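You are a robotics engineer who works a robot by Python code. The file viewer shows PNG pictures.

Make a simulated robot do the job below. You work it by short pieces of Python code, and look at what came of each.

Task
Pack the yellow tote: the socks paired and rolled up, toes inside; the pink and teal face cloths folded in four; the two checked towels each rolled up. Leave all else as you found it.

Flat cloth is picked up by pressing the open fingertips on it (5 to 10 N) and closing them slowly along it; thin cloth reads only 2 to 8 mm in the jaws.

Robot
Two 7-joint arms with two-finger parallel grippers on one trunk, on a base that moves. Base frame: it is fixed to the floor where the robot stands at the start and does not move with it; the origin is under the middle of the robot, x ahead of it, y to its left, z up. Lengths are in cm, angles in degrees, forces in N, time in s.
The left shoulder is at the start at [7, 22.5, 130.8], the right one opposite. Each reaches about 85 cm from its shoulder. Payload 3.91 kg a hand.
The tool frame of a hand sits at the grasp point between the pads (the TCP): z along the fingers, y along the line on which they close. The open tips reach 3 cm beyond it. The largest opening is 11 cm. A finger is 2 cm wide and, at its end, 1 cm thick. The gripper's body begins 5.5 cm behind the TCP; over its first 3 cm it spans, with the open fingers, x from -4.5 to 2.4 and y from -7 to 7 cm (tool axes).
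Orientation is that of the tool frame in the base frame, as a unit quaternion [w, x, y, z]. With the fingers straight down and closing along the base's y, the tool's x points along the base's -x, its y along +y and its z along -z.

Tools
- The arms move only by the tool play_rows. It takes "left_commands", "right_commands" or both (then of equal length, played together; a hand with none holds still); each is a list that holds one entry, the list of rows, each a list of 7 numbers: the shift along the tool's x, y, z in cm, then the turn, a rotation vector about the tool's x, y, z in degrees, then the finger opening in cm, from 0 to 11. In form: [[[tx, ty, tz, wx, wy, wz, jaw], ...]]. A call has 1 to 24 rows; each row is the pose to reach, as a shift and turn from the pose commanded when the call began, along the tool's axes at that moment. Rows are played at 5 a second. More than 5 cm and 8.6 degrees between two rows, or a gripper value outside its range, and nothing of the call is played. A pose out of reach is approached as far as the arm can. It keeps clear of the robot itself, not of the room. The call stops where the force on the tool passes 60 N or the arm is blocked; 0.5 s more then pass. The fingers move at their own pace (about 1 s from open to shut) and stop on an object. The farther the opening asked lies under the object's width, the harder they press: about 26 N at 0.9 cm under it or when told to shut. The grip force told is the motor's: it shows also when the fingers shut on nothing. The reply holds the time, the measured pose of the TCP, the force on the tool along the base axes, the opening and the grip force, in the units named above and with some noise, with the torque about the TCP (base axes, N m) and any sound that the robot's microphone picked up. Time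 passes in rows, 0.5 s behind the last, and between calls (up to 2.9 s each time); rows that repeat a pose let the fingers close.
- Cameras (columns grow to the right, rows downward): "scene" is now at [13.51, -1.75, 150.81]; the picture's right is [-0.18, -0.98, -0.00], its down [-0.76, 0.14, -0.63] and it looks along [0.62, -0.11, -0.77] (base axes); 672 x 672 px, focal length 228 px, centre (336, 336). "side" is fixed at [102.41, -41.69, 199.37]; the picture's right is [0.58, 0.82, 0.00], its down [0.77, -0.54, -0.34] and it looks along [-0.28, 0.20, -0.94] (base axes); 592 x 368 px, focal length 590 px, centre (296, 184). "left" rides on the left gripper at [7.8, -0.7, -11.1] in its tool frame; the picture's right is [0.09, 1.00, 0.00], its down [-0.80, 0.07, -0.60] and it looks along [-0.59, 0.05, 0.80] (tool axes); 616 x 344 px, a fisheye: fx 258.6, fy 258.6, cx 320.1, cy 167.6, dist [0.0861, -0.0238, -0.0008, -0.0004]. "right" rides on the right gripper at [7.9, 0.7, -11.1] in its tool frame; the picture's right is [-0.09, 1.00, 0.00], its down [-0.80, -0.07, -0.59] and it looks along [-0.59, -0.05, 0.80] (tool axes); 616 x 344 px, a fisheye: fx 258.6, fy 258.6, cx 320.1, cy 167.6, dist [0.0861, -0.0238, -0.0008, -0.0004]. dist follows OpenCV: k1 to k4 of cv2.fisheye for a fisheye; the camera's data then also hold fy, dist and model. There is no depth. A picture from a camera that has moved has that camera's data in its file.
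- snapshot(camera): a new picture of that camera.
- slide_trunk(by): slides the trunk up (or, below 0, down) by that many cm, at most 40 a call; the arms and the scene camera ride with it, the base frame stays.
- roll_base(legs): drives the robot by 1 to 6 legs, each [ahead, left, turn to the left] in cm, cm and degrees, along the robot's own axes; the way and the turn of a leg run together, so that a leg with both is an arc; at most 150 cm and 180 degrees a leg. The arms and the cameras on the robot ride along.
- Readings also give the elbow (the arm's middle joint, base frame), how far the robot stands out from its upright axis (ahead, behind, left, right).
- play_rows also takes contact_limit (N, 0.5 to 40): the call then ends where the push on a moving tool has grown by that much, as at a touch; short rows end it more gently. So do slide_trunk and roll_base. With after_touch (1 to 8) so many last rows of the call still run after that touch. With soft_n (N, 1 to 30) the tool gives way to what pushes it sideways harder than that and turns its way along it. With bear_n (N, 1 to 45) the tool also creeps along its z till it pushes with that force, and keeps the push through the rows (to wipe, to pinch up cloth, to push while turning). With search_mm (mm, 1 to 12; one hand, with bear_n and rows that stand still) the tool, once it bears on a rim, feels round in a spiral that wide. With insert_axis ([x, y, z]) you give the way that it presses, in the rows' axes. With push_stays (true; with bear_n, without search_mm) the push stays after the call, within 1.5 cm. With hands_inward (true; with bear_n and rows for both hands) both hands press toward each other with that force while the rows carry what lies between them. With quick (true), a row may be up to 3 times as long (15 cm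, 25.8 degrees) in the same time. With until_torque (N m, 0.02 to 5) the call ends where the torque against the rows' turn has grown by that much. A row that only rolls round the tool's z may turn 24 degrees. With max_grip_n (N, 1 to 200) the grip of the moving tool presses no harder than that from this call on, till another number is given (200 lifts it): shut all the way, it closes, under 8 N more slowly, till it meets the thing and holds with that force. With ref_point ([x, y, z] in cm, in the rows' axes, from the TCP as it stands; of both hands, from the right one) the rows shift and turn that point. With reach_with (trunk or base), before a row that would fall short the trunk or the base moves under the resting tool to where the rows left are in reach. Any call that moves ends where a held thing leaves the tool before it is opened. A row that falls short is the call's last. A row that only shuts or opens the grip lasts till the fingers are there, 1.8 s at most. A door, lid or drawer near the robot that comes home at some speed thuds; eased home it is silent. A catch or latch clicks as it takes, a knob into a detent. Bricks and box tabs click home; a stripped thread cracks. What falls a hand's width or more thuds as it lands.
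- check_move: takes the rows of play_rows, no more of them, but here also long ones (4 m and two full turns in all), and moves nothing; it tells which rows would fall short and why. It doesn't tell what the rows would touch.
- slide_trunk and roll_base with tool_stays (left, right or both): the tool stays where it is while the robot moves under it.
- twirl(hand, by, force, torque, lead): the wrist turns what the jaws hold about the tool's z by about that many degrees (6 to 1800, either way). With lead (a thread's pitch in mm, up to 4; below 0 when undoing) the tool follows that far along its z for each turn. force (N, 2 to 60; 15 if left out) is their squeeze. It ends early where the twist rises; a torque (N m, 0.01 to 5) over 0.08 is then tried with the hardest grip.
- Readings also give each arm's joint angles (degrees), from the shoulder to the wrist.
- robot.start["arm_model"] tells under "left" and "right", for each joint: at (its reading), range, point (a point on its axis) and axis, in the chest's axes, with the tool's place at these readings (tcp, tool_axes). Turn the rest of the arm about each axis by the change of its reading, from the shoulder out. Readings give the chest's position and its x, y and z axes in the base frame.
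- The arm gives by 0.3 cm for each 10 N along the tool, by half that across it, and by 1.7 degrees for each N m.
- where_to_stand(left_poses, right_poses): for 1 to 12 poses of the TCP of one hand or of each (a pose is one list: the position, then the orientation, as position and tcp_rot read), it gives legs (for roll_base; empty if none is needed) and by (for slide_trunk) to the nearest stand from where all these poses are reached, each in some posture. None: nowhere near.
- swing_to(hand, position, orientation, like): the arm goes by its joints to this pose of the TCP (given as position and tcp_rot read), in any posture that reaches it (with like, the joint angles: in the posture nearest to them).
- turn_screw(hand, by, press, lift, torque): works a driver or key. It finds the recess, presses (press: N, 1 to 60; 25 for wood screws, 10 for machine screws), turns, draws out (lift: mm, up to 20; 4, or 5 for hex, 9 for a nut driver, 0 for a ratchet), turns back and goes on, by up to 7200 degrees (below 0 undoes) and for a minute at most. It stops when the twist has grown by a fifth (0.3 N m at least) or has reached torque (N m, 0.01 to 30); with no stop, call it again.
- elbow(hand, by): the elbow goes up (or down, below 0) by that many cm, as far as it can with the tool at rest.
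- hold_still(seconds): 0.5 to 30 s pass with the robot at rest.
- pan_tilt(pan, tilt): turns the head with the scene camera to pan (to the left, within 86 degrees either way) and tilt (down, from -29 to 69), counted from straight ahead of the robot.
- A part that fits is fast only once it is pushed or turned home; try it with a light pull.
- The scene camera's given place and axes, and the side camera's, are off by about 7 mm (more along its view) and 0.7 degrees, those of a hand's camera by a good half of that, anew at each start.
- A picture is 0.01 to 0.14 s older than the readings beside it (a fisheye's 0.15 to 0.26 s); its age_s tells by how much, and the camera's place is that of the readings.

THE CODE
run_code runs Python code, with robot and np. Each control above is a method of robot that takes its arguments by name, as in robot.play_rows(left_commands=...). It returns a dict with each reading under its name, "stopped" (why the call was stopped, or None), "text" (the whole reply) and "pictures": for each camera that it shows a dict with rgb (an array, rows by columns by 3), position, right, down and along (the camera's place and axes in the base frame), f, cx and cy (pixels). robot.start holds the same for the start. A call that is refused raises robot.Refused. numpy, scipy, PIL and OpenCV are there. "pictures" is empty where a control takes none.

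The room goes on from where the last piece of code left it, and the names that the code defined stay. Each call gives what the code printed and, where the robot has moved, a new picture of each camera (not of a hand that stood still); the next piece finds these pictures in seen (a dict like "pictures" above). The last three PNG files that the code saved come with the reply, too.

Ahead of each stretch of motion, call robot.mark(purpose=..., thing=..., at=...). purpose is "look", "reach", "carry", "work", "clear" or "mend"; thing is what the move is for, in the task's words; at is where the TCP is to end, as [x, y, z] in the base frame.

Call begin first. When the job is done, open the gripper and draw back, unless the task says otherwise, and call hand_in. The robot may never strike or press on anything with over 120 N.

Request:
begin()

```text
The code runs in /workdir/runs/start0.
time_s: 0.0
left_position: [44.38, 1.28, 92.5]
left_tcp_rot: [0.0, -0.002, 1.0, -0.001]
left_force: [0.0, 0.0, 0.0]
left_torque: [0.0, 0.0, 0.0]
left_finger_gap: 10.99
left_grip_force: 0.0
left_joint angles: [9.8, -5.8, -28.7, 97.6, -1.1, -108.7, 30.4]
left_elbow: [13.8, 18.5, 101.8]
right_position: [37.1, -35.33, 103.65]
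right_tcp_rot: [-0.001, 0.0, 1.0, 0.001]
right_force: [0.0, 0.0, 0.0]
right_torque: [0.0, 0.0, 0.0]
right_finger_gap: 10.99
right_grip_force: 0.0
right_joint angles: [-29.7, 110.9, 18.9, 123.4, -69.7, 8.3, 133.6]
right_elbow: [14.3, -50.3, 139.7]
trunk travel left (down, up): [-80.3, 13.7]
robot x, y, heading: [-0.1, 0.14, -0.3]
stands out: [49.0, 26.0, 28.0, 58.0]
chest position: [0.4, -0.24, 130.83]
chest axes: [[1.0, 0.0, -0.0031], [0.0, 1.0, 0.0018], [0.0031, -0.0018, 1.0]]
head pan, tilt: [-10.4, 50.4]
at 0 s; pictures: scene, right, left, side
```

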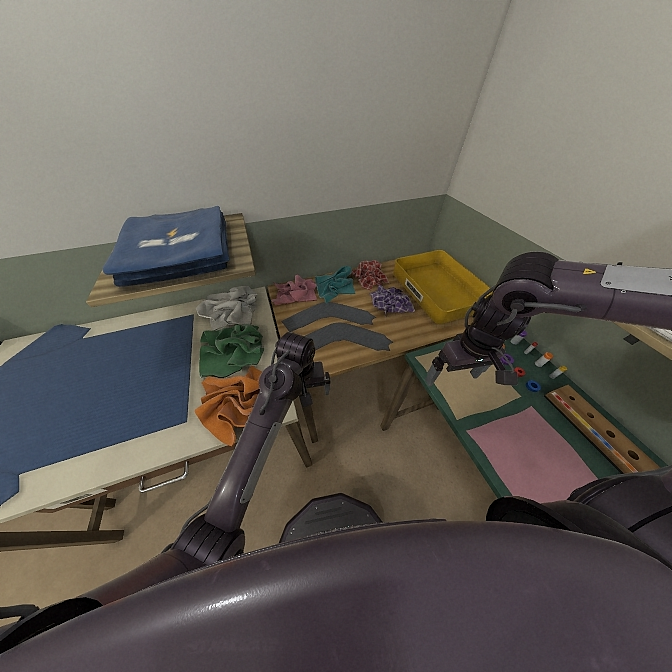

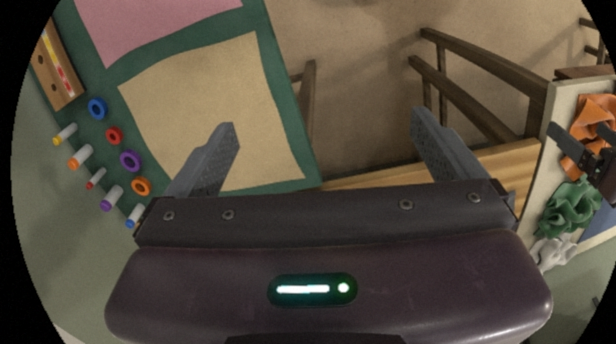

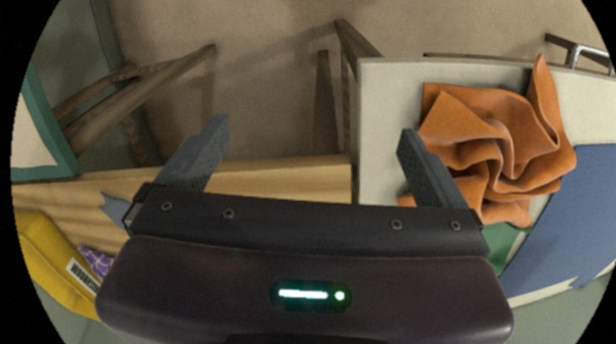

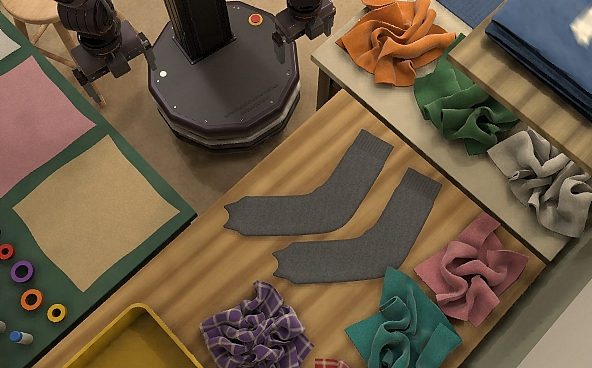

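```python
from PIL import Image
import cv2, json
S=robot.start
print(S.keys())
for k,v in S['pictures'].items():
    print(k,{a:(b if a!='rgb' else b.shape) for a,b in v.items()})
print(S['arm_model'])
print(S['text'])
im=Image.fromarray(S['pictures']['scene']['rgb'])
im.crop((250,220,520,400)).resize((1350,900),Image.LANCZOS).save('a.png')
Image.fromarray(S['pictures']['side']['rgb']).resize((1480,920),Image.LANCZOS).save('b.png')
```

```text
dict_keys(['stopped', 'text', 'time_s', 'left_position', 'left_tcp_rot', 'left_force', 'left_torque', 'left_finger_gap', 'left_grip_force', 'left_joint angles', 'left_elbow', 'right_position', 'right_tcp_rot', 'right_force', 'right_torque', 'right_finger_gap', 'right_grip_force', 'right_joint angles', 'right_elbow', 'trunk travel left (down, up)', 'robot x, y, heading', 'stands out', 'chest position', 'chest axes', 'head pan, tilt', 'pictures', 'arm_model'])
scene {'position': array([ 13.51,  -1.75, 150.81]), 'right': array([-0.1802, -0.9836, -0.0013]), 'down': array([-0.7601,  0.1401, -0.6345]), 'along': array([ 0.6243, -0.1134, -0.7729]), 'f': 228.3, 'cx': 336.0, 'cy': 336.0, 'age_s': 0.037, 'rgb': (672, 672, 3)}
right {'position': array([ 29.2 , -34.67, 114.75]), 'right': array([ 8.860e-02,  9.961e-01, -8.000e-04]), 'down': array([ 0.8022, -0.0708,  0.5929]), 'along': array([ 0.5904, -0.0532, -0.8053]), 'f': 258.6, 'cx': 320.1, 'cy': 167.6, 'fy': 258.6, 'dist': array([ 0.0861, -0.0238, -0.0008, -0.0004]), 'model': 'fisheye', 'age_s': 0.228, 'rgb': (344, 616, 3)}
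left {'position': array([ 36.6 ,   0.63, 103.64]), 'right': array([-0.0912,  0.9958, -0.0027]), 'down': array([0.8008, 0.075 , 0.5942]), 'along': array([ 0.5919,  0.052 , -0.8043]), 'f': 258.6, 'cx': 320.1, 'cy': 167.6, 'fy': 258.6, 'dist': array([ 0.0861, -0.0238, -0.0008, -0.0004]), 'model': 'fisheye', 'age_s': 0.231, 'rgb': (344, 616, 3)}
side {'position': array([102.41, -41.69, 199.37]), 'right': array([0.5788, 0.8155, 0.    ]), 'down': array([ 0.7666, -0.5441, -0.3411]), 'along': array([-0.2782,  0.1975, -0.94  ]), 'f': 589.6, 'cx': 296.0, 'cy': 184.0, 'age_s': 0.025, 'rgb': (368, 592, 3)}
{'left': {'at': [9.76, -5.85, -28.65, 97.63, -1.12, -108.72, 30.43], 'range': [[-66.0, 170.0], [-23.0, 147.0], [-147.0, 147.0], [2.0, 144.0], [-84.0, 84.0], [-115.0, 115.0], [-172.0, 172.0]], 'point': [[6.6, 15.74, 0.01], [6.6, 22.74, 0.0], [8.14, 21.81, -8.82], [13.46, 18.68, -28.99], [37.56, 5.28, -21.51], [43.67, 1.71, -19.05], [43.71, 1.68, -24.55]], 'axis': [[0.0, -1.0, 0.0018], [0.985, 0.0003, 0.1725], [-0.1716, 0.1037, 0.9797], [-0.4877, -0.873, 0.0069], [-0.2838, 0.166, 0.9444], [-0.5038, -0.8638, 0.0005], [-0.0069, 0.0046, 1.0]], 'slides': [False, False, False, False, False, False, False], 'tcp': [43.81, 1.62, -38.05], 'tool_axes': [[-1.0, -0.0032, -0.0069], [-0.0032, 1.0, -0.0046], [0.0069, -0.0046, -1.0]]}, 'right': {'at': [-29.69, 110.93, 18.89, 123.36, -69.69, 8.29, 133.63], 'range': [[-66.0, 170.0], [-23.0, 147.0], [-147.0, 147.0], [2.0, 144.0], [-84.0, 84.0], [-115.0, 115.0], [-172.0, 172.0]], 'point': [[6.6, -15.26, 0.07], [6.6, -22.26, 0.08], [8.18, -30.66, 2.89], [13.82, -50.03, 9.05], [35.57, -34.09, -0.38], [36.35, -34.89, -7.8], [36.38, -34.91, -13.3]], 'axis': [[0.0, -1.0, 0.0018], [-0.8702, 0.0009, 0.4926], [0.176, -0.9334, 0.3126], [0.1537, 0.3397, 0.9279],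 [0.6817, -0.7163, 0.1494], [0.7242, 0.6896, 0.0017], [0.0049, -0.0026, -1.0]], 'slides': [False, False, False, False, False, False, False], 'tcp': [36.45, -34.94, -26.8], 'tool_axes': [[-1.0, 0.0005, -0.0049], [0.0006, 1.0, -0.0026], [0.0049, -0.0026, -1.0]]}}
time_s: 0.0
left_position: [44.38, 1.28, 92.5]
left_tcp_rot: [0.0, -0.002, 1.0, -0.001]
left_force: [0.0, 0.0, 0.0]
left_torque: [0.0, 0.0, 0.0]
left_finger_gap: 10.99
left_grip_force: 0.0
left_joint angles: [9.8, -5.8, -28.7, 97.6, -1.1, -108.7, 30.4]
left_elbow: [13.8, 18.5, 101.8]
right_position: [37.1, -35.33, 103.65]
right_tcp_rot: [-0.001, 0.0, 1.0, 0.001]
right_force: [0.0, 0.0, 0.0]
right_torque: [0.0, 0.0, 0.0]
right_finger_gap: 10.99
right_grip_force: 0.0
right_joint angles: [-29.7, 110.9, 18.9, 123.4, -69.7, 8.3, 133.6]
right_elbow: [14.3, -50.3, 139.7]
trunk travel left (down, up): [-80.3, 13.7]
robot x, y, heading: [-0.1, 0.14, -0.3]
stands out: [49.0, 26.0, 28.0, 58.0]
chest position: [0.4, -0.24, 130.83]
chest axes: [[1.0, 0.0, -0.0031], [0.0, 1.0, 0.0018], [0.0031, -0.0018, 1.0]]
head pan, tilt: [-10.4, 50.4]
at 0 s; pictures: a.png, b.png
```

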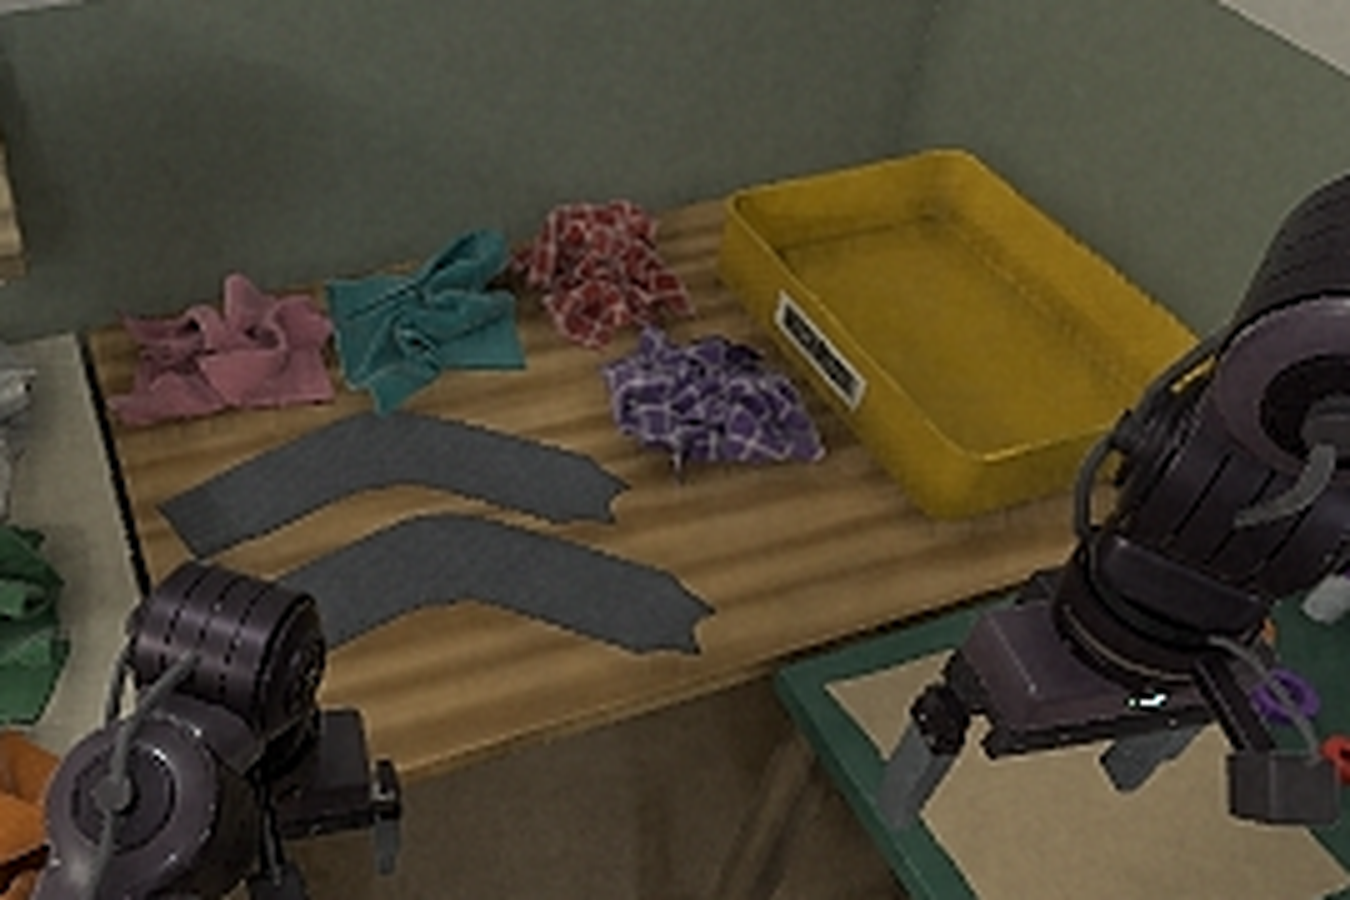

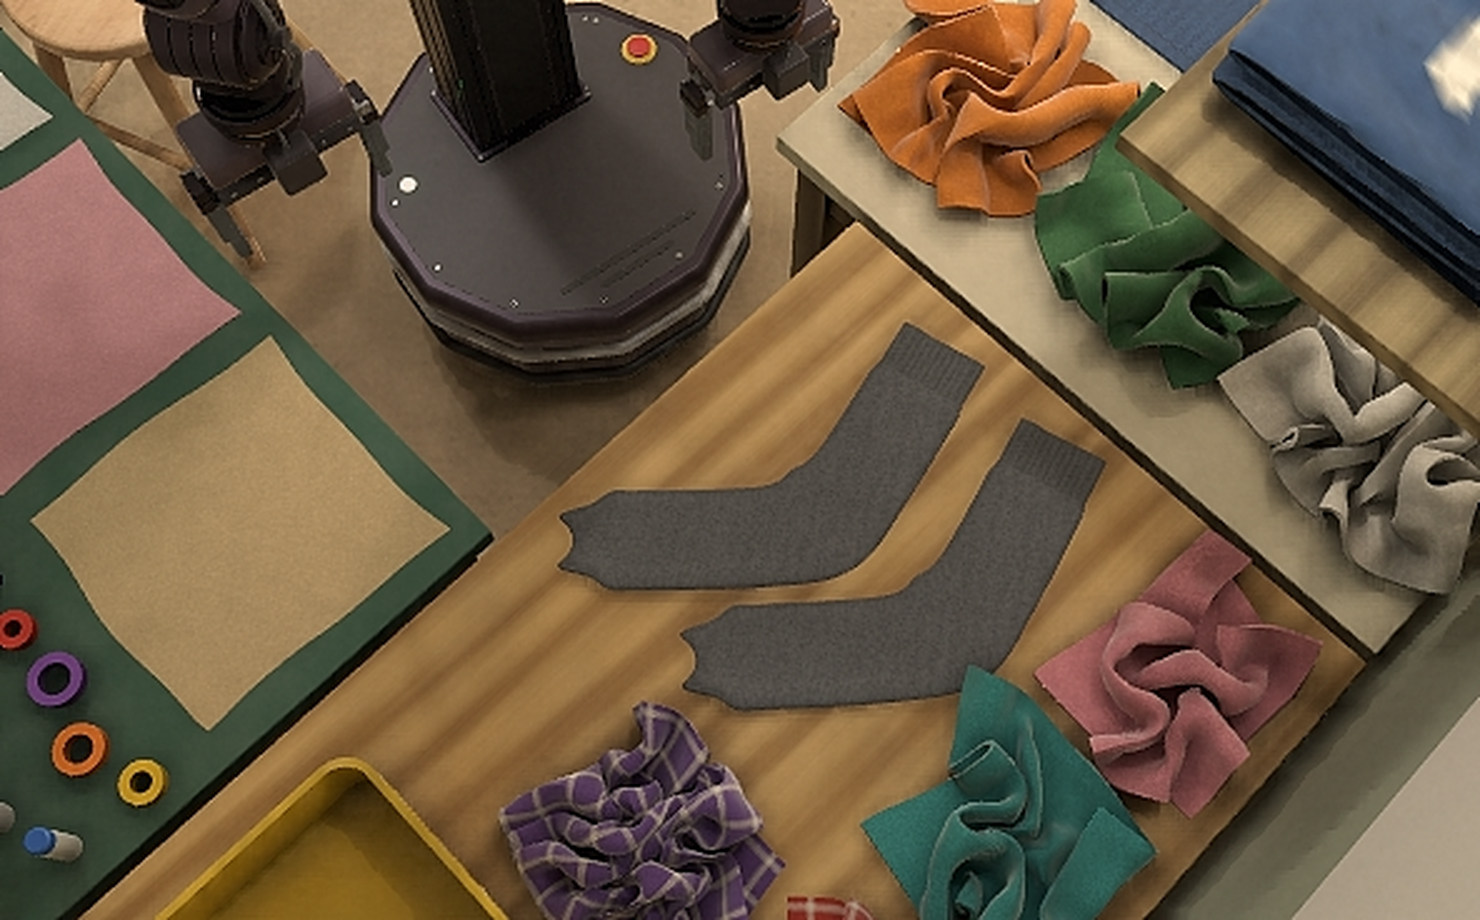

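```python
from scipy.spatial.transform import Rotation as Rot
def ray(c,u,v):
    if c.get('model')=='fisheye':
        K=np.array([[c['f'],0,c['cx']],[0,c['fy'],c['cy']],[0,0,1]])
        x=(u-c['cx'])/c['f']; y=(v-c['cy'])/c['fy']
        td=np.hypot(x,y); t=td; k=c['dist']
        for i in range(20):
            f=t*(1+k[0]*t**2+k[1]*t**4+k[2]*t**6+k[3]*t**8)-td
            df=1+3*k[0]*t**2+5*k[1]*t**4+7*k[2]*t**6+9*k[3]*t**8
            t-=f/df
        d=np.array([np.sin(t)*x/max(td,1e-9),np.sin(t)*y/max(td,1e-9),np.cos(t)])
    else:
        d=np.array([(u-c['cx'])/c['f'],(v-c['cy'])/c['f'],1])
    d=d[0]*np.array(c['right'])+d[1]*np.array(c['down'])+d[2]*np.array(c['along'])
    return np.array(c['position'],float),d/np.linalg.norm(d)
def proj(c,P):
    P=np.asarray(P,float)-c['position']
    x=P@c['right']; y=P@c['down']; z=P@c['along']
    if c.get('model')=='fisheye':
        r=np.hypot(x,y); t=np.arctan2(r,z); k=c['dist']
        td=t*(1+k[0]*t**2+k[1]*t**4+k[2]*t**6+k[3]*t**8)
        td=np.where(t>1.5,50,td)
        return np.stack([c['cx']+c['f']*td*x/np.maximum(r,1e-9),c['cy']+c['fy']*td*y/np.maximum(r,1e-9)],-1)
    z=np.maximum(z,1e-3)
    return np.stack([c['cx']+c['f']*x/z,c['cy']+c['f']*y/z],-1)
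def onz(c,u,v,z):
    o,d=ray(c,u,v); return o+d*(z-o[2])/d[2]
def tri(*obs):
    A=np.zeros((3,3));b=np.zeros(3);R=[]
    for c,u,v in obs:
        o,d=ray(c,u,v);M=np.eye(3)-np.outer(d,d);A+=M;b+=M@o;R.append((o,M))
    p=np.linalg.solve(A,b)
    return p.round(2),[round(float(np.linalg.norm(M@(p-o))),2) for o,M in R]
P0=S['pictures']
sc=P0['scene'];sd=P0['side']
def a2(u,v): return (250+(u+.5)/5-.5,220+(v+.5)/5-.5)
def b2(u,v): return ((u+.5)/2.5-.5,(v+.5)/2.5-.5)
for n,a,b in [('cuff2far',(158,507),(1106,461)),('cuff2near',(200,560),(1023,418)),('toe2far',(630,486),(683,687)),('toe2near',(615,523),(681,633)),('toe1far',(717,611),(558,567)),('toe1near',(700,655),(560,514)),('tablecorner',(85,330),(1366,660)),('greencorner',(775,667),(493,536)),('tealc',(526,368),(862,826)),('pinkc',(333,402),(1035,677))]:
    print(n,tri((sc,*a2(*a)),(sd,*b2(*b))))
```

```text
cuff2far (array([85.01,  9.7 , 78.06]), [0.16, 0.16])
cuff2near (array([77.77,  6.26, 78.51]), [0.05, 0.05])
toe2far (array([ 79.99, -31.67,  77.98]), [0.01, 0.01])
toe2near (array([ 76.1 , -29.19,  77.81]), [0.01, 0.01])
toe1far (array([ 65.27, -34.54,  77.88]), [0.05, 0.05])
toe1near (array([ 61.36, -31.79,  77.83]), [0.04, 0.04])
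tablecorner (array([111.14,  16.12,  77.93]), [0.05, 0.05])
greencorner (array([ 59.53, -37.5 ,  77.26]), [0.03, 0.03])
tealc (array([ 97.56, -26.35,  77.73]), [0.07, 0.07])
pinkc (array([96.23, -7.2 , 77.57]), [0.01, 0.01])
at 0 s; pictures: none, as the robot has not moved
```

```python
ZT=77.6
def top(c,x0=50,x1=120,y0=-95,y1=25,z=None,s=12,grid=10,name=None,pts=None):
    z=ZT if z is None else z
    H=int((x1-x0)*s);W=int((y1-y0)*s)
    X=x1-(np.arange(H)+.5)/s; Y=y1-(np.arange(W)+.5)/s
    XX,YY=np.meshgrid(X,Y,indexing='ij')
    uv=proj(c,np.stack([XX,YY,np.full_like(XX,z)],-1)).astype(np.float32)
    im=cv2.remap(np.ascontiguousarray(c['rgb']),uv[...,0],uv[...,1],cv2.INTER_CUBIC)
    if grid:
        ov=im.copy()
        for x in np.arange(np.ceil(x0/grid)*grid,x1+.01,grid):
            r=int((x1-x)*s);cv2.line(ov,(0,r),(W,r),(255,255,255),1)
        for y in np.arange(np.ceil(y0/grid)*grid,y1+.01,grid):
            q=int((y1-y)*s);cv2.line(ov,(q,0),(q,H),(255,255,255),1)
        im=cv2.addWeighted(im,.7,ov,.3,0)
        for x in np.arange(np.ceil(x0/grid)*grid,x1+.01,grid):
            r=int((x1-x)*s);cv2.putText(im,'%g'%x,(2,r-2),0,.5,(255,255,0),1,cv2.LINE_AA)
        for y in np.arange(np.ceil(y0/grid)*grid,y1+.01,grid):
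            q=int((y1-y)*s);cv2.putText(im,'%g'%y,(q+2,14),0,.5,(0,255,255),1,cv2.LINE_AA)
    if pts is not None:
        for p in pts: cv2.circle(im,(int((y1-p[1])*s),int((x1-p[0])*s)),4,(255,0,0),-1)
    if name: Image.fromarray(im).save(name)
    return im
top(sc,x0=40,x1=125,y0=-105,y1=30,s=11,name='a.png');top(sd,x0=40,x1=125,y0=-105,y1=30,s=11,name='b.png')
```

```text
at 0 s; pictures: a.png, b.png
```

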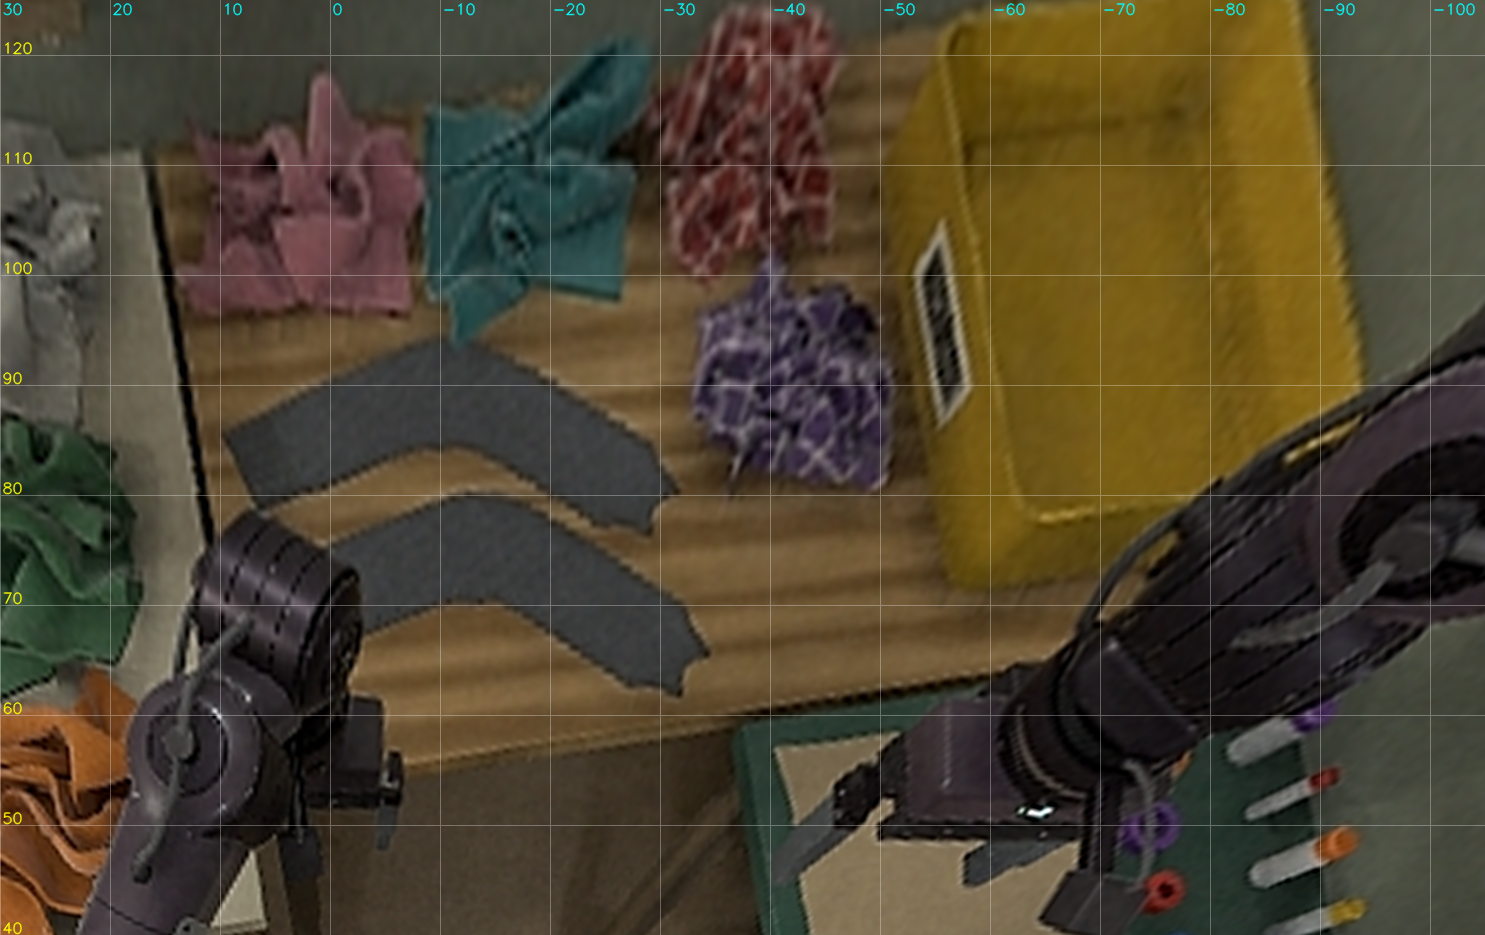

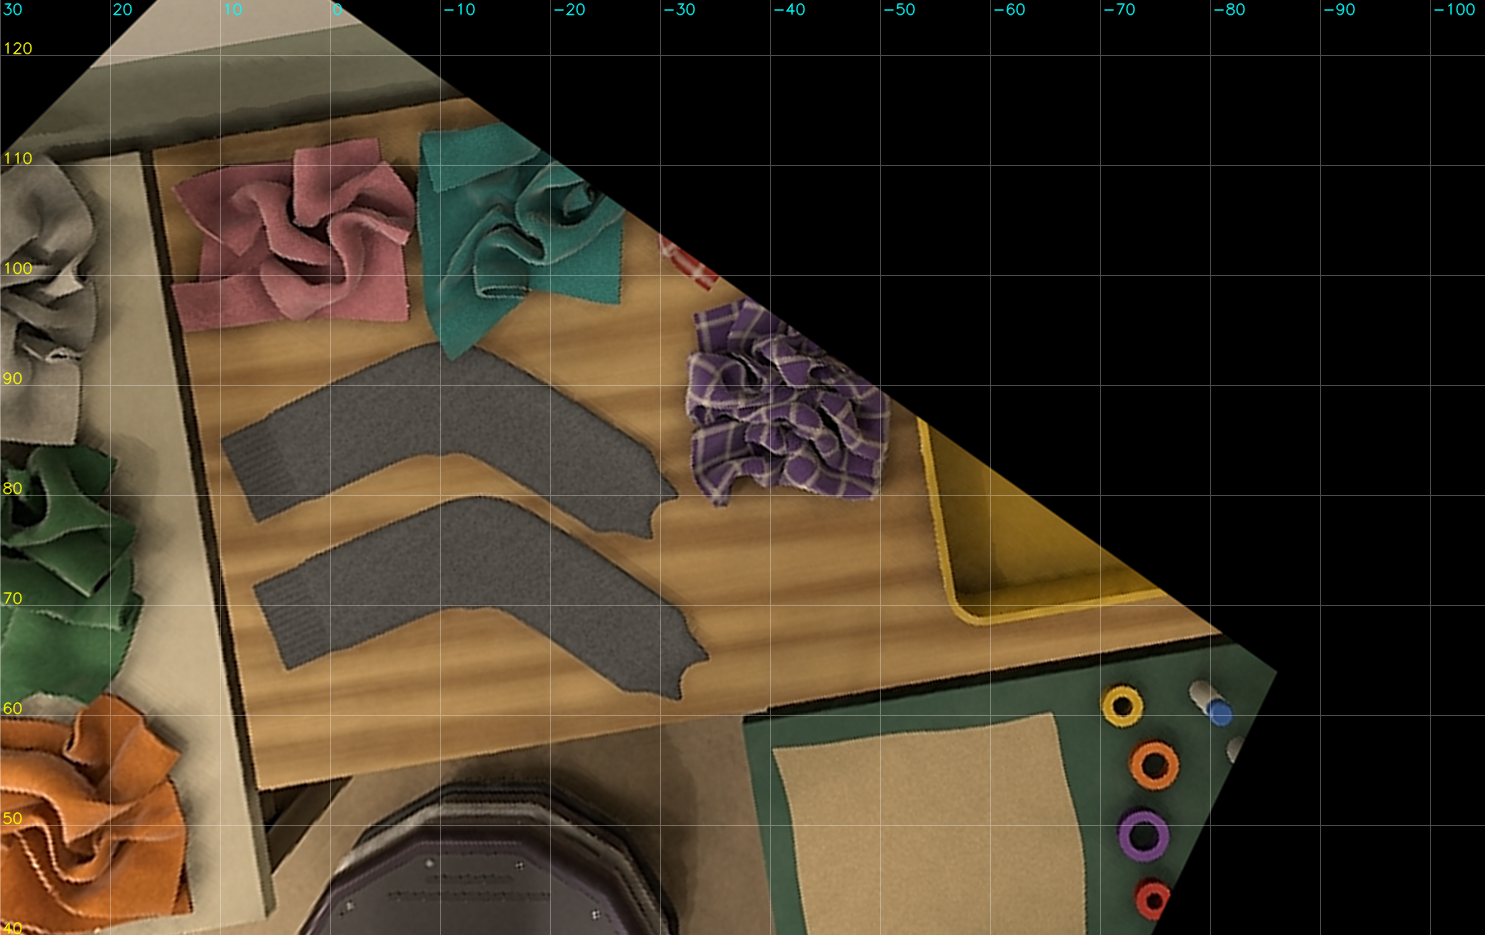

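```python
Image.fromarray(P0['left']['rgb']).resize((1540,860),Image.LANCZOS).save('a.png')
Image.fromarray(P0['right']['rgb']).resize((1540,860),Image.LANCZOS).save('b.png')
Image.fromarray(sc['rgb']).crop((220,330,520,560)).resize((1200,920),Image.LANCZOS).save('c.png')
```

```text
at 0 s; pictures: a.png, b.png, c.png
```

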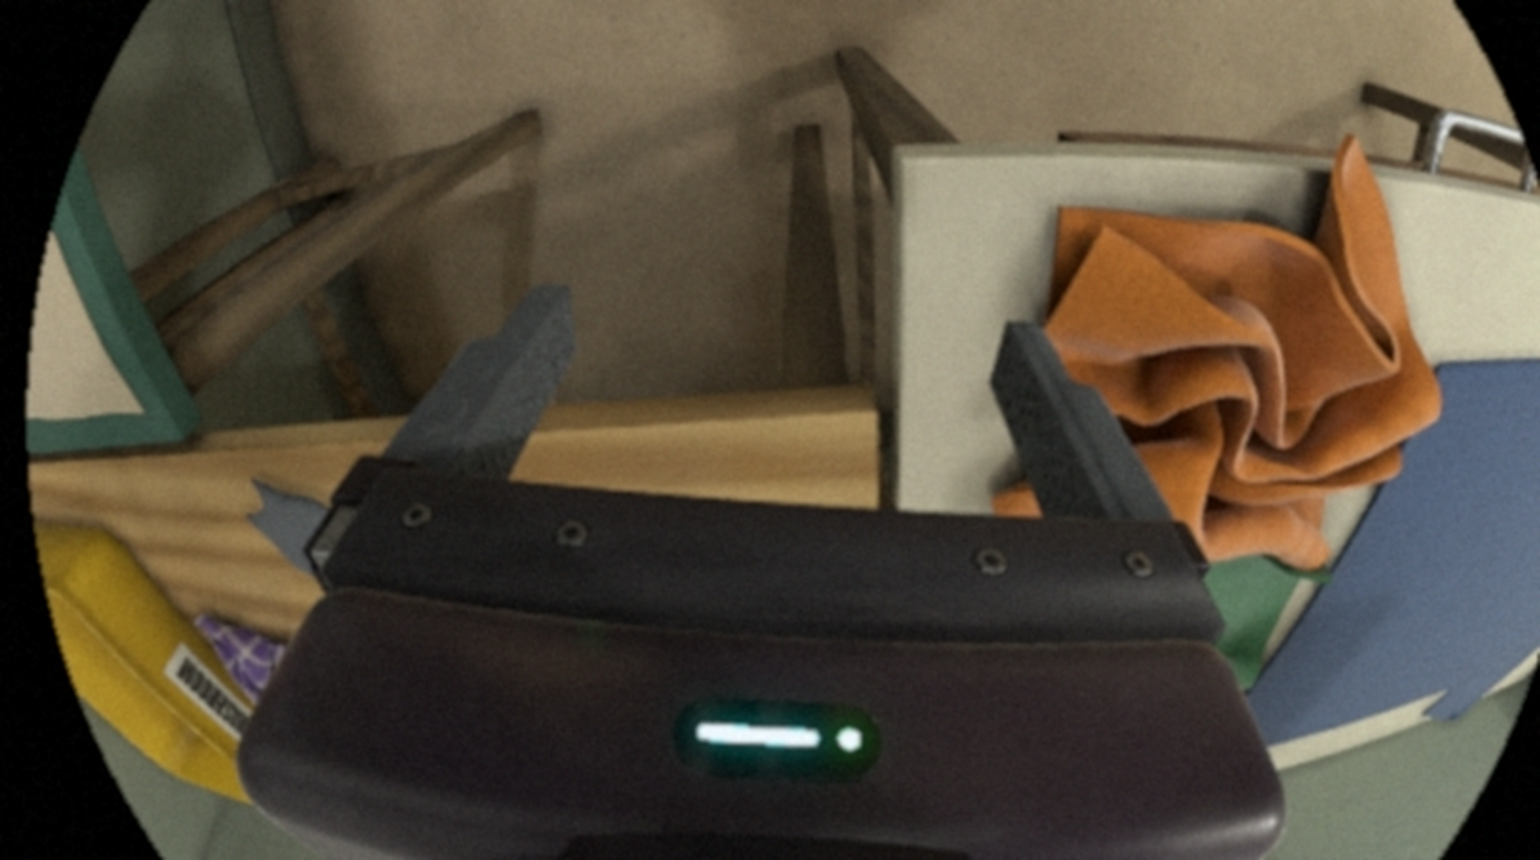

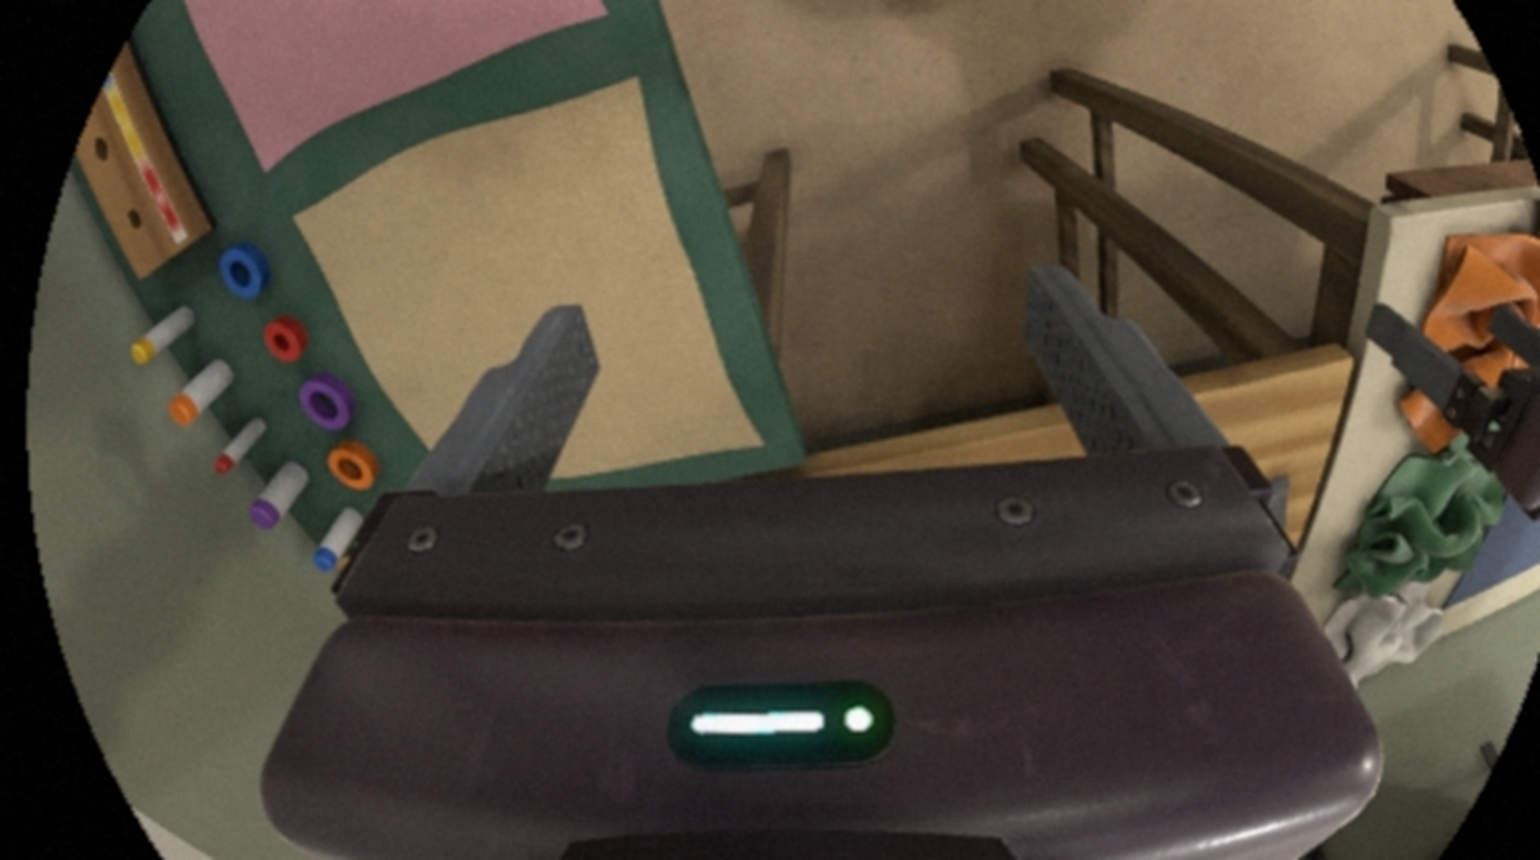

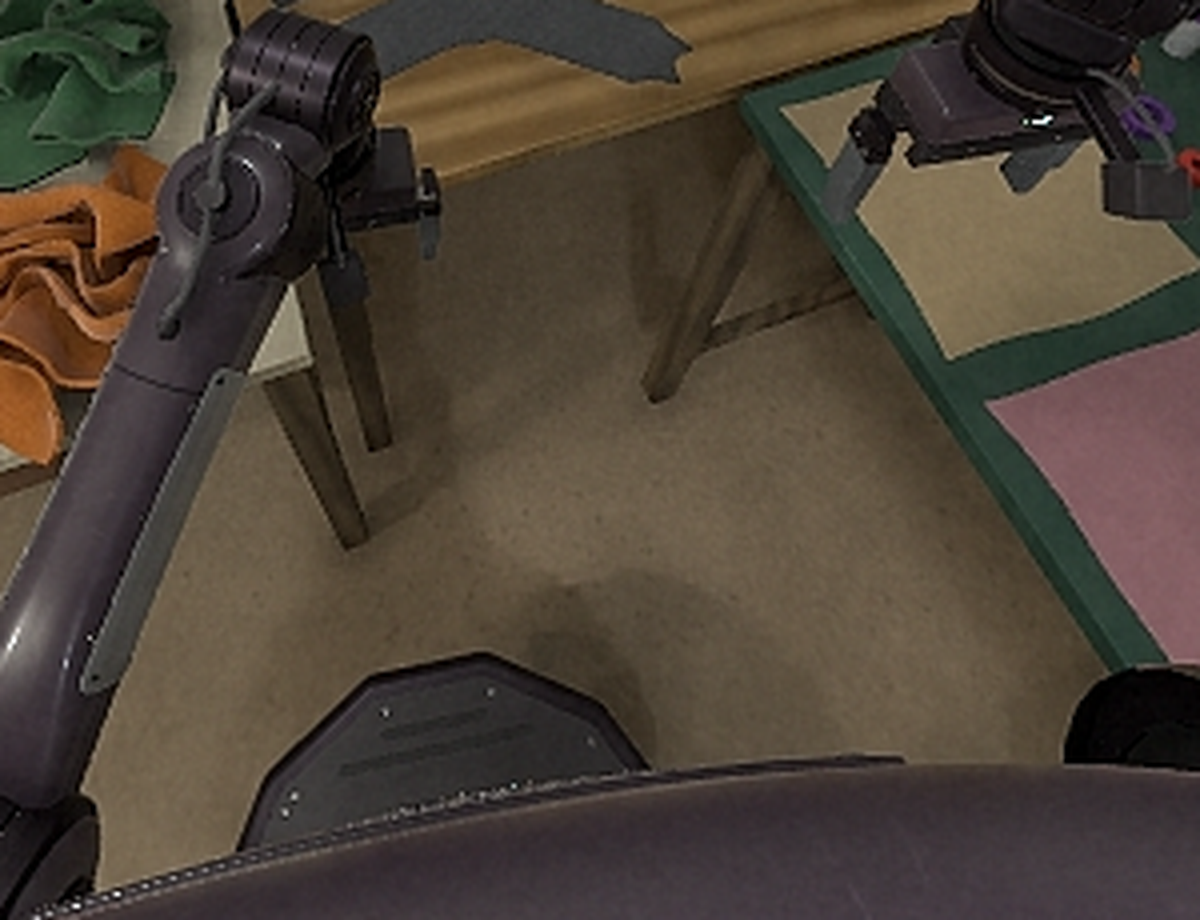

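```python
def c2(u,v): return (220+(u+.5)/4-.5,330+(v+.5)/4-.5)
L0=P0['left'];R0=P0['right']
for n,p in [('leftleg',(346,549)),('leftleg b',(368,543)),('leftleg c',(362,520)),('woodleg',(372,452)),('woodleg b',(392,447)),('greenleg',(652,404)),('greenleg b',(642,380)),('greenleg c',(672,398))]:
    print(n,onz(sc,*c2(*p),0).round(1))
for n,p in [('leftleg',(836,50)),('woodleg',(795,125)),('woodleg',(820,125)),('greenleg',(538,112)),('greenleg',(541,130))]:
    print('L',n,onz(L0,*b2(*p),0).round(1))
for n,p in [('leftleg',(1050,72)),('leftleg',(1050,92)),('woodleg',(1020,143)),('woodleg',(1020,160)),('greenleg',(790,150)),('greenleg',(765,150))]:
    print('R',n,onz(R0,*b2(*p),0).round(1))
# shelf corner
print('shelf',tri((sc,255,272),(sd,*b2(1122,135))))
print('tote corner',tri((sc,*a2(975,460)),(sd,*b2(343,760))))
print('left table corner',tri((sc,*c2(310,360)),(sd,*b2(778,138))))
for p in [(975,460),(735,195),(955,150)]:
    print(onz(sc,*a2(*p),86).round(1))
Image.fromarray(sc['rgb']).crop((60,170,360,400)).resize((1200,920),Image.LANCZOS).save('c.png')
```

```text
leftleg [41.7 10.9  0. ]
leftleg b [41.9  7.7  0. ]
leftleg c [45.   8.2  0. ]
woodleg [54.1  5.7  0. ]
woodleg b [54.3  2.6  0. ]
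greenleg [ 53.2 -39.    0. ]
greenleg b [ 57.1 -38.6   0. ]
greenleg c [ 53.5 -42.5   0. ]
L leftleg [44.2  6.3  0. ]
L woodleg [56.3  1.2  0. ]
L woodleg [55.9  5.1  0. ]
L greenleg [ 56. -40.   0.]
L greenleg [ 58.9 -39.7   0. ]
R leftleg [43.2  7.   0. ]
R leftleg [46.7  7.1  0. ]
R woodleg [55.9  2.   0. ]
R woodleg [59.   2.1  0. ]
R greenleg [ 54.9 -39.    0. ]
R greenleg [ 54.5 -43.3   0. ]
shelf (array([ 72.37,  11.31, 112.15]), [0.29, 0.29])
tote corner (array([ 70.89, -56.8 ,  85.51]), [0.12, 0.12])
left table corner (array([41.27,  6.06, 76.76]), [0.04, 0.04])
[ 70.4 -56.5  86. ]
[110.4 -50.8  86. ]
[114.3 -76.7  86. ]
at 0 s; pictures: c.png
```

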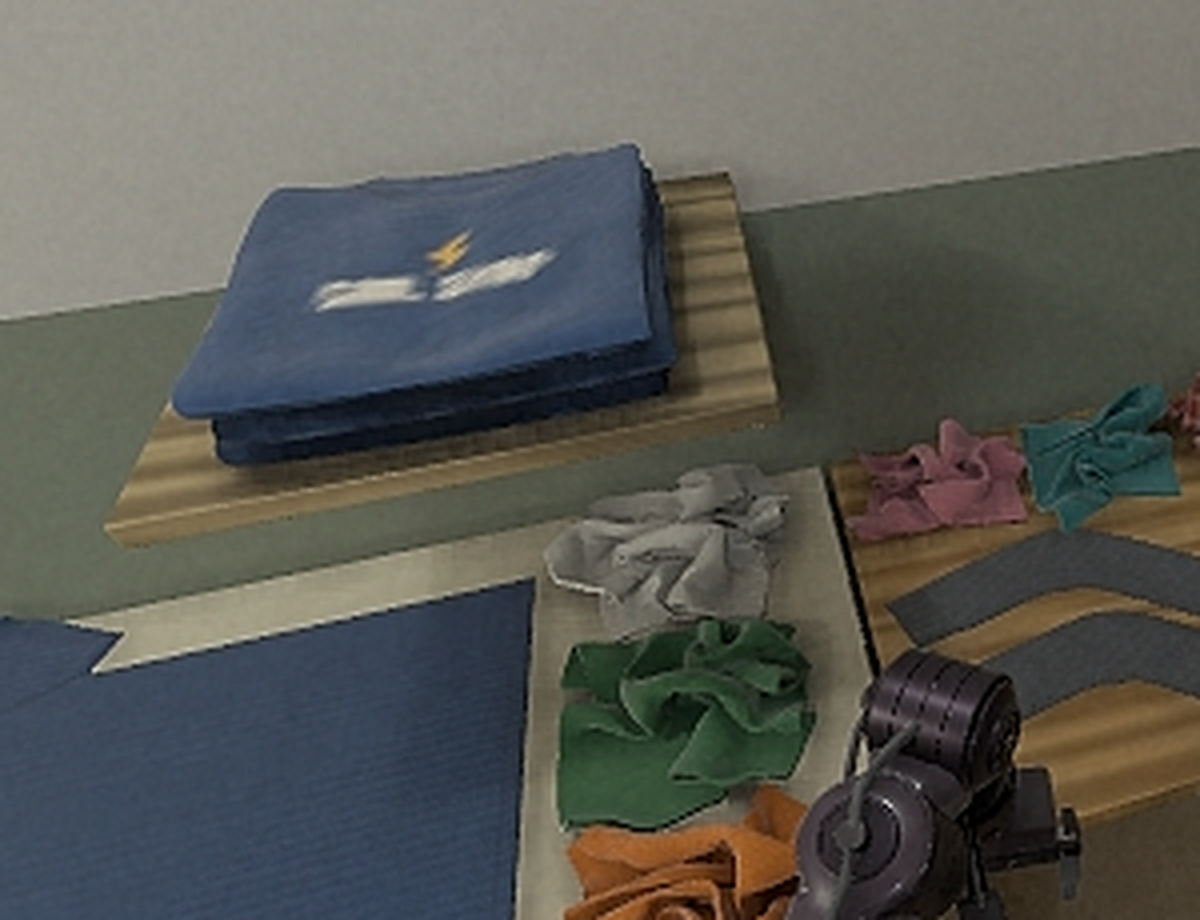

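```python
from scipy.optimize import least_squares
from scipy.spatial.transform import Slerp
from scipy.interpolate import PchipInterpolator
TH=9.2
RT=Rot.from_euler('z',TH,degrees=True)
O=np.array([53.3,6.5,0.])
def W(u,v,h=0): return O+RT.apply([u,v,0])+[0,0,ZT+h]
def UV(p):
    q=RT.inv().apply(np.asarray(p,float)-O); q[...,2]-=ZT; return q
RD=Rot.from_matrix(np.diag([-1.,1,-1]))
def ori(yaw=0,fwd=0,left=0):
    # yaw about vertical in table frame; then fingers lean towards +u (fwd) / +v (left)
    rv=np.array([left,-fwd,0.])
    return RT*Rot.from_rotvec(rv,degrees=True)*Rot.from_euler('z',yaw,degrees=True)*RD
def q2R(q): return Rot.from_quat([q[1],q[2],q[3],q[0]])
def R2q(R):
    q=R.as_quat(); return [float(q[3]),float(q[0]),float(q[1]),float(q[2])]
AM=S['arm_model']
def fk(h,q):
    m=AM[h];R=np.eye(3);t=np.zeros(3);pts=[]
    for i in range(7):
        p=np.array(m['point'][i]);a=np.array(m['axis'][i]);a=a/np.linalg.norm(a)
        pts.append(R@p+t)
        Ri=Rot.from_rotvec(a*np.radians(q[i]-m['at'][i])).as_matrix()
        t=R@(p-Ri@p)+t;R=R@Ri
    return R@np.array(m['tcp'])+t,R@np.array(m['tool_axes']).T,np.array(pts)
def ik(h,p,R,chest,q0=None,n=1):
    cp,cR=chest
    pl=cR.T@(p-cp);Rl=cR.T@R.as_matrix()
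    rg=np.array(AM[h]['range']);mid=rg.mean(1);half=(rg[:,1]-rg[:,0])/2
    def f(q):
        a,b,_=fk(h,q)
        return np.r_[a-pl,20*Rot.from_matrix(b@Rl.T).as_rotvec(),0.05*((q-mid)/half)**3]
    out=[];rs=np.random.RandomState(0)
    for i in range(n):
        s=np.clip(q0,rg[:,0]+1,rg[:,1]-1) if (i==0 and q0 is not None) else mid+half*rs.uniform(-.7,.7,7)
        r=least_squares(f,s,bounds=(rg[:,0],rg[:,1]),x_scale=50,max_nfev=60)
        out.append((r.cost,np.linalg.norm(r.fun[:6]),r.x))
    out.sort(key=lambda a:a[0])
    _,e,q=out[0]
    return e,q,(cR@fk(h,q)[2].T).T+cp
def ttop(c,u0=-8,u1=62,v0=-100,v1=10,h=0,s=13,grid=10,name=None,pts=None,gain=1.0):
    H=int((u1-u0)*s);Wd=int((v1-v0)*s)
    U=u1-(np.arange(H)+.5)/s; V=v1-(np.arange(Wd)+.5)/s
    UU,VV=np.meshgrid(U,V,indexing='ij')
    P=np.stack([UU,VV,np.zeros_like(UU)],-1)@RT.as_matrix().T+O+[0,0,ZT+h]
    uv=proj(c,P).astype(np.float32)
    im=cv2.remap(np.ascontiguousarray(c['rgb']),uv[...,0],uv[...,1],cv2.INTER_CUBIC)
    if gain!=1: im=(255*(im/255.)**(1/gain)).astype(np.uint8)
    if grid:
        ov=im.copy()
        us=np.arange(np.ceil(u0/grid)*grid,u1+.01,grid);vs=np.arange(np.ceil(v0/grid)*grid,v1+.01,grid)
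        for x in us: r=int((u1-x)*s);cv2.line(ov,(0,r),(Wd,r),(255,255,255),1)
        for y in vs: q=int((v1-y)*s);cv2.line(ov,(q,0),(q,H),(255,255,255),1)
        im=cv2.addWeighted(im,.72,ov,.28,0)
        for x in us: r=int((u1-x)*s);cv2.putText(im,'%g'%x,(2,r-2),0,.5,(255,255,0),1,cv2.LINE_AA)
        for y in vs: q=int((v1-y)*s);cv2.putText(im,'%g'%y,(q+2,14),0,.5,(0,255,255),1,cv2.LINE_AA)
    if pts is not None:
        for p in pts: cv2.circle(im,(int((v1-p[1])*s),int((u1-p[0])*s)),4,(255,0,0),-1)
    if name: Image.fromarray(im).save(name)
    return im
ttop(sd,v0=-70,v1=5,u0=-3,s=18,grid=5,name='a.png')
for cz in (131,120):
    chest=(np.array([31.5,-20,cz]),RT.as_matrix())
    print('chest',UV(chest[0]))
    for h,u,v,yaw,fw,lf in [('left',30,-5,20,0,0),('right',20,-38,-30,0,0),('right',8,-38,-30,0,50),('right',8,-38,-30,0,-50),('right',18,-20,0,0,50),('right',12,-5,20,0,50),('right',12,-5,20,0,-50),('left',42,-18,0,20,0),('right',44,-38,0,20,0),('right',52,-52,0,30,0),('right',15,-78,0,0,0),('right',38,-78,0,25,0),('left',15,-70,-45,0,-30),('left',10,-16,-90,50,0),('left',10,-16,-90,-50,0),('left',25,-16,-90,-50,0),('left',25,-16,90,-50,0),('left',25,-16,90,50,0)]:
        R=ori(yaw,fw,lf);p=W(u,v,0)-R.apply([0,0,3])
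        e,q,pts=ik(h,p,R,chest,AM[h]['at'],n=3)
        print(h,u,v,yaw,fw,lf,'err %.1f'%e,q.round(0),'elbow',UV(pts[3]).round(0))
```

```text
chest [-25.75642205 -22.67370113  53.4       ]
left 30 -5 20 0 0 err 0.0 [ 26.   2.  -4.  59. -34. -84.  57.] elbow [-4.  1. 27.]
right 20 -38 -30 0 0 err 12.0 [ -66.  147.   21.  111.  -19.    0. -172.] elbow [  5. -61.  62.]
right 8 -38 -30 0 50 err 0.0 [  7.  53. -42.  87. -53.  15. 122.] elbow [-15. -68.  35.]
right 8 -38 -30 0 -50 err 1.2 [  19.   16.  -70.   80.    0. -115.   89.] elbow [ -9. -51.  26.]
right 18 -20 0 0 50 err 6.6 [  56.    8. -147.   34.   45.   46. -172.] elbow [  5. -48.  35.]
right 12 -5 20 0 50 err 0.0 [ 31.  13. -72.  71. -36.  -6.  91.] elbow [ -3. -50.  28.]
right 12 -5 20 0 -50 err 10.1 [  27.  -23.  -73.   47.    0. -104.   45.] elbow [ -6. -31.  30.]
left 42 -18 0 20 0 err 0.0 [ 48.  -9. -31.  23. -12. -51.  40.] elbow [ 4. -5. 35.]
right 44 -38 0 20 0 err 0.0 [ 47.   1. -22.  26. -16. -50.  32.] elbow [  4. -45.  34.]
right 52 -52 0 30 0 err 3.2 [ 55.   5.  10.   7.   0. -29. -11.] elbow [  7. -48.  38.]
right 15 -78 0 0 0 err 0.0 [ 51.  66. -84.  58. -57.   3.  82.] elbow [ -8. -72.  45.]
right 38 -78 0 25 0 err 0.9 [  58.   32. -141.    7.   -0.   36.  131.] elbow [  2. -60.  38.]
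left 15 -70 -45 0 -30 err 13.1 [ 39. -23. -84.  42. -22. -19.  73.] elbow [ -2. -14.  33.]
left 10 -16 -90 50 0 err 0.0 [-19.  19. -57. 100.  53. -26. -78.] elbow [-27.   8.  26.]
left 10 -16 -90 -50 0 err 0.0 [  42.  -11.   22.   11.  -61. -115.  -19.] elbow [ 2. -5. 33.]
left 25 -16 -90 -50 0 err 6.0 [ 54. -13.   3.   7.   0. -99. -77.] elbow [ 6. -6. 38.]
left 25 -16 90 -50 0 err 6.0 [ 54. -13.   3.   7.   0. -99. 103.] elbow [ 6. -6. 38.]
left 25 -16 90 50 0 err 0.0 [ -5.   7. -40.  86.  34. -31. 101.] elbow [-20.   2.  23.]
chest [-25.75642205 -22.67370113  42.4       ]
left 30 -5 20 0 0 err 0.0 [  25.    0.  -13.   78.   23. -104.    9.] elbow [-5. -0. 16.]
right 20 -38 -30 0 0 err 4.5 [ -66.  147.   34.  110.  -37.    5. -170.] elbow [  5. -60.  52.]
right 8 -38 -30 0 50 err 0.0 [  8.  68. -39. 109. -50.  17. 140.] elbow [-16. -72.  31.]
right 8 -38 -30 0 -50 err 7.0 [  16.   29.  -64.  108.    0. -115.   84.] elbow [-11. -58.  17.]
right 18 -20 0 0 50 err 6.5 [  99.   16. -147.   94.    8.   15. -172.] elbow [ 10. -52.  45.]
right 12 -5 20 0 50 err 0.0 [ 42.  21. -76.  91. -40. -11. 110.] elbow [  0. -54.  21.]
right 12 -5 20 0 -50 err 8.8 [  32.  -23.  -74.   56.    6. -115.   36.] elbow [ -4. -31.  20.]
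left 42 -18 0 20 0 err 0.0 [ 56.   2. -46.  42. -53. -56.  86.] elbow [ 7. -0. 27.]
right 44 -38 0 20 0 err 0.0 [ 43.   6. -17.  52. -35. -69.  46.] elbow [  3. -47.  22.]
right 52 -52 0 30 0 err 0.0 [ 54.   9.  -4.  26. -15. -50.  11.] elbow [  6. -50.  27.]
right 15 -78 0 0 0 err 0.0 [ 72.  78. -94.  74. -68.   2.  87.] elbow [-11. -74.  40.]
right 38 -78 0 25 0 err 0.0 [ 68.  49. -83.  31. -49.   8.  73.] elbow [  1. -66.  35.]
left 15 -70 -45 0 -30 err 10.8 [ 50. -23. -84.  50. -31. -20.  88.] elbow [  2. -14.  25.]
left 10 -16 -90 50 0 err 0.0 [-11.  24. -69. 119.  74. -39. -95.] elbow [-24.  11.  15.]
left 10 -16 -90 -50 0 err 2.0 [  68.   -0. -147.   34.   84.  115. -167.] elbow [ 8. -1. 30.]
left 25 -16 -90 -50 0 err 2.3 [  62.  -14.    5.    7.    0. -114.  -75.] elbow [ 7. -7. 30.]
left 25 -16 90 -50 0 err 2.3 [  62.  -14.    5.    7.    0. -114.  105.] elbow [ 7. -7. 30.]
left 25 -16 90 50 0 err 0.0 [ -6.   7. -41. 105.  44. -45.  86.] elbow [-21.   2.  12.]
at 0 s; pictures: a.png
```

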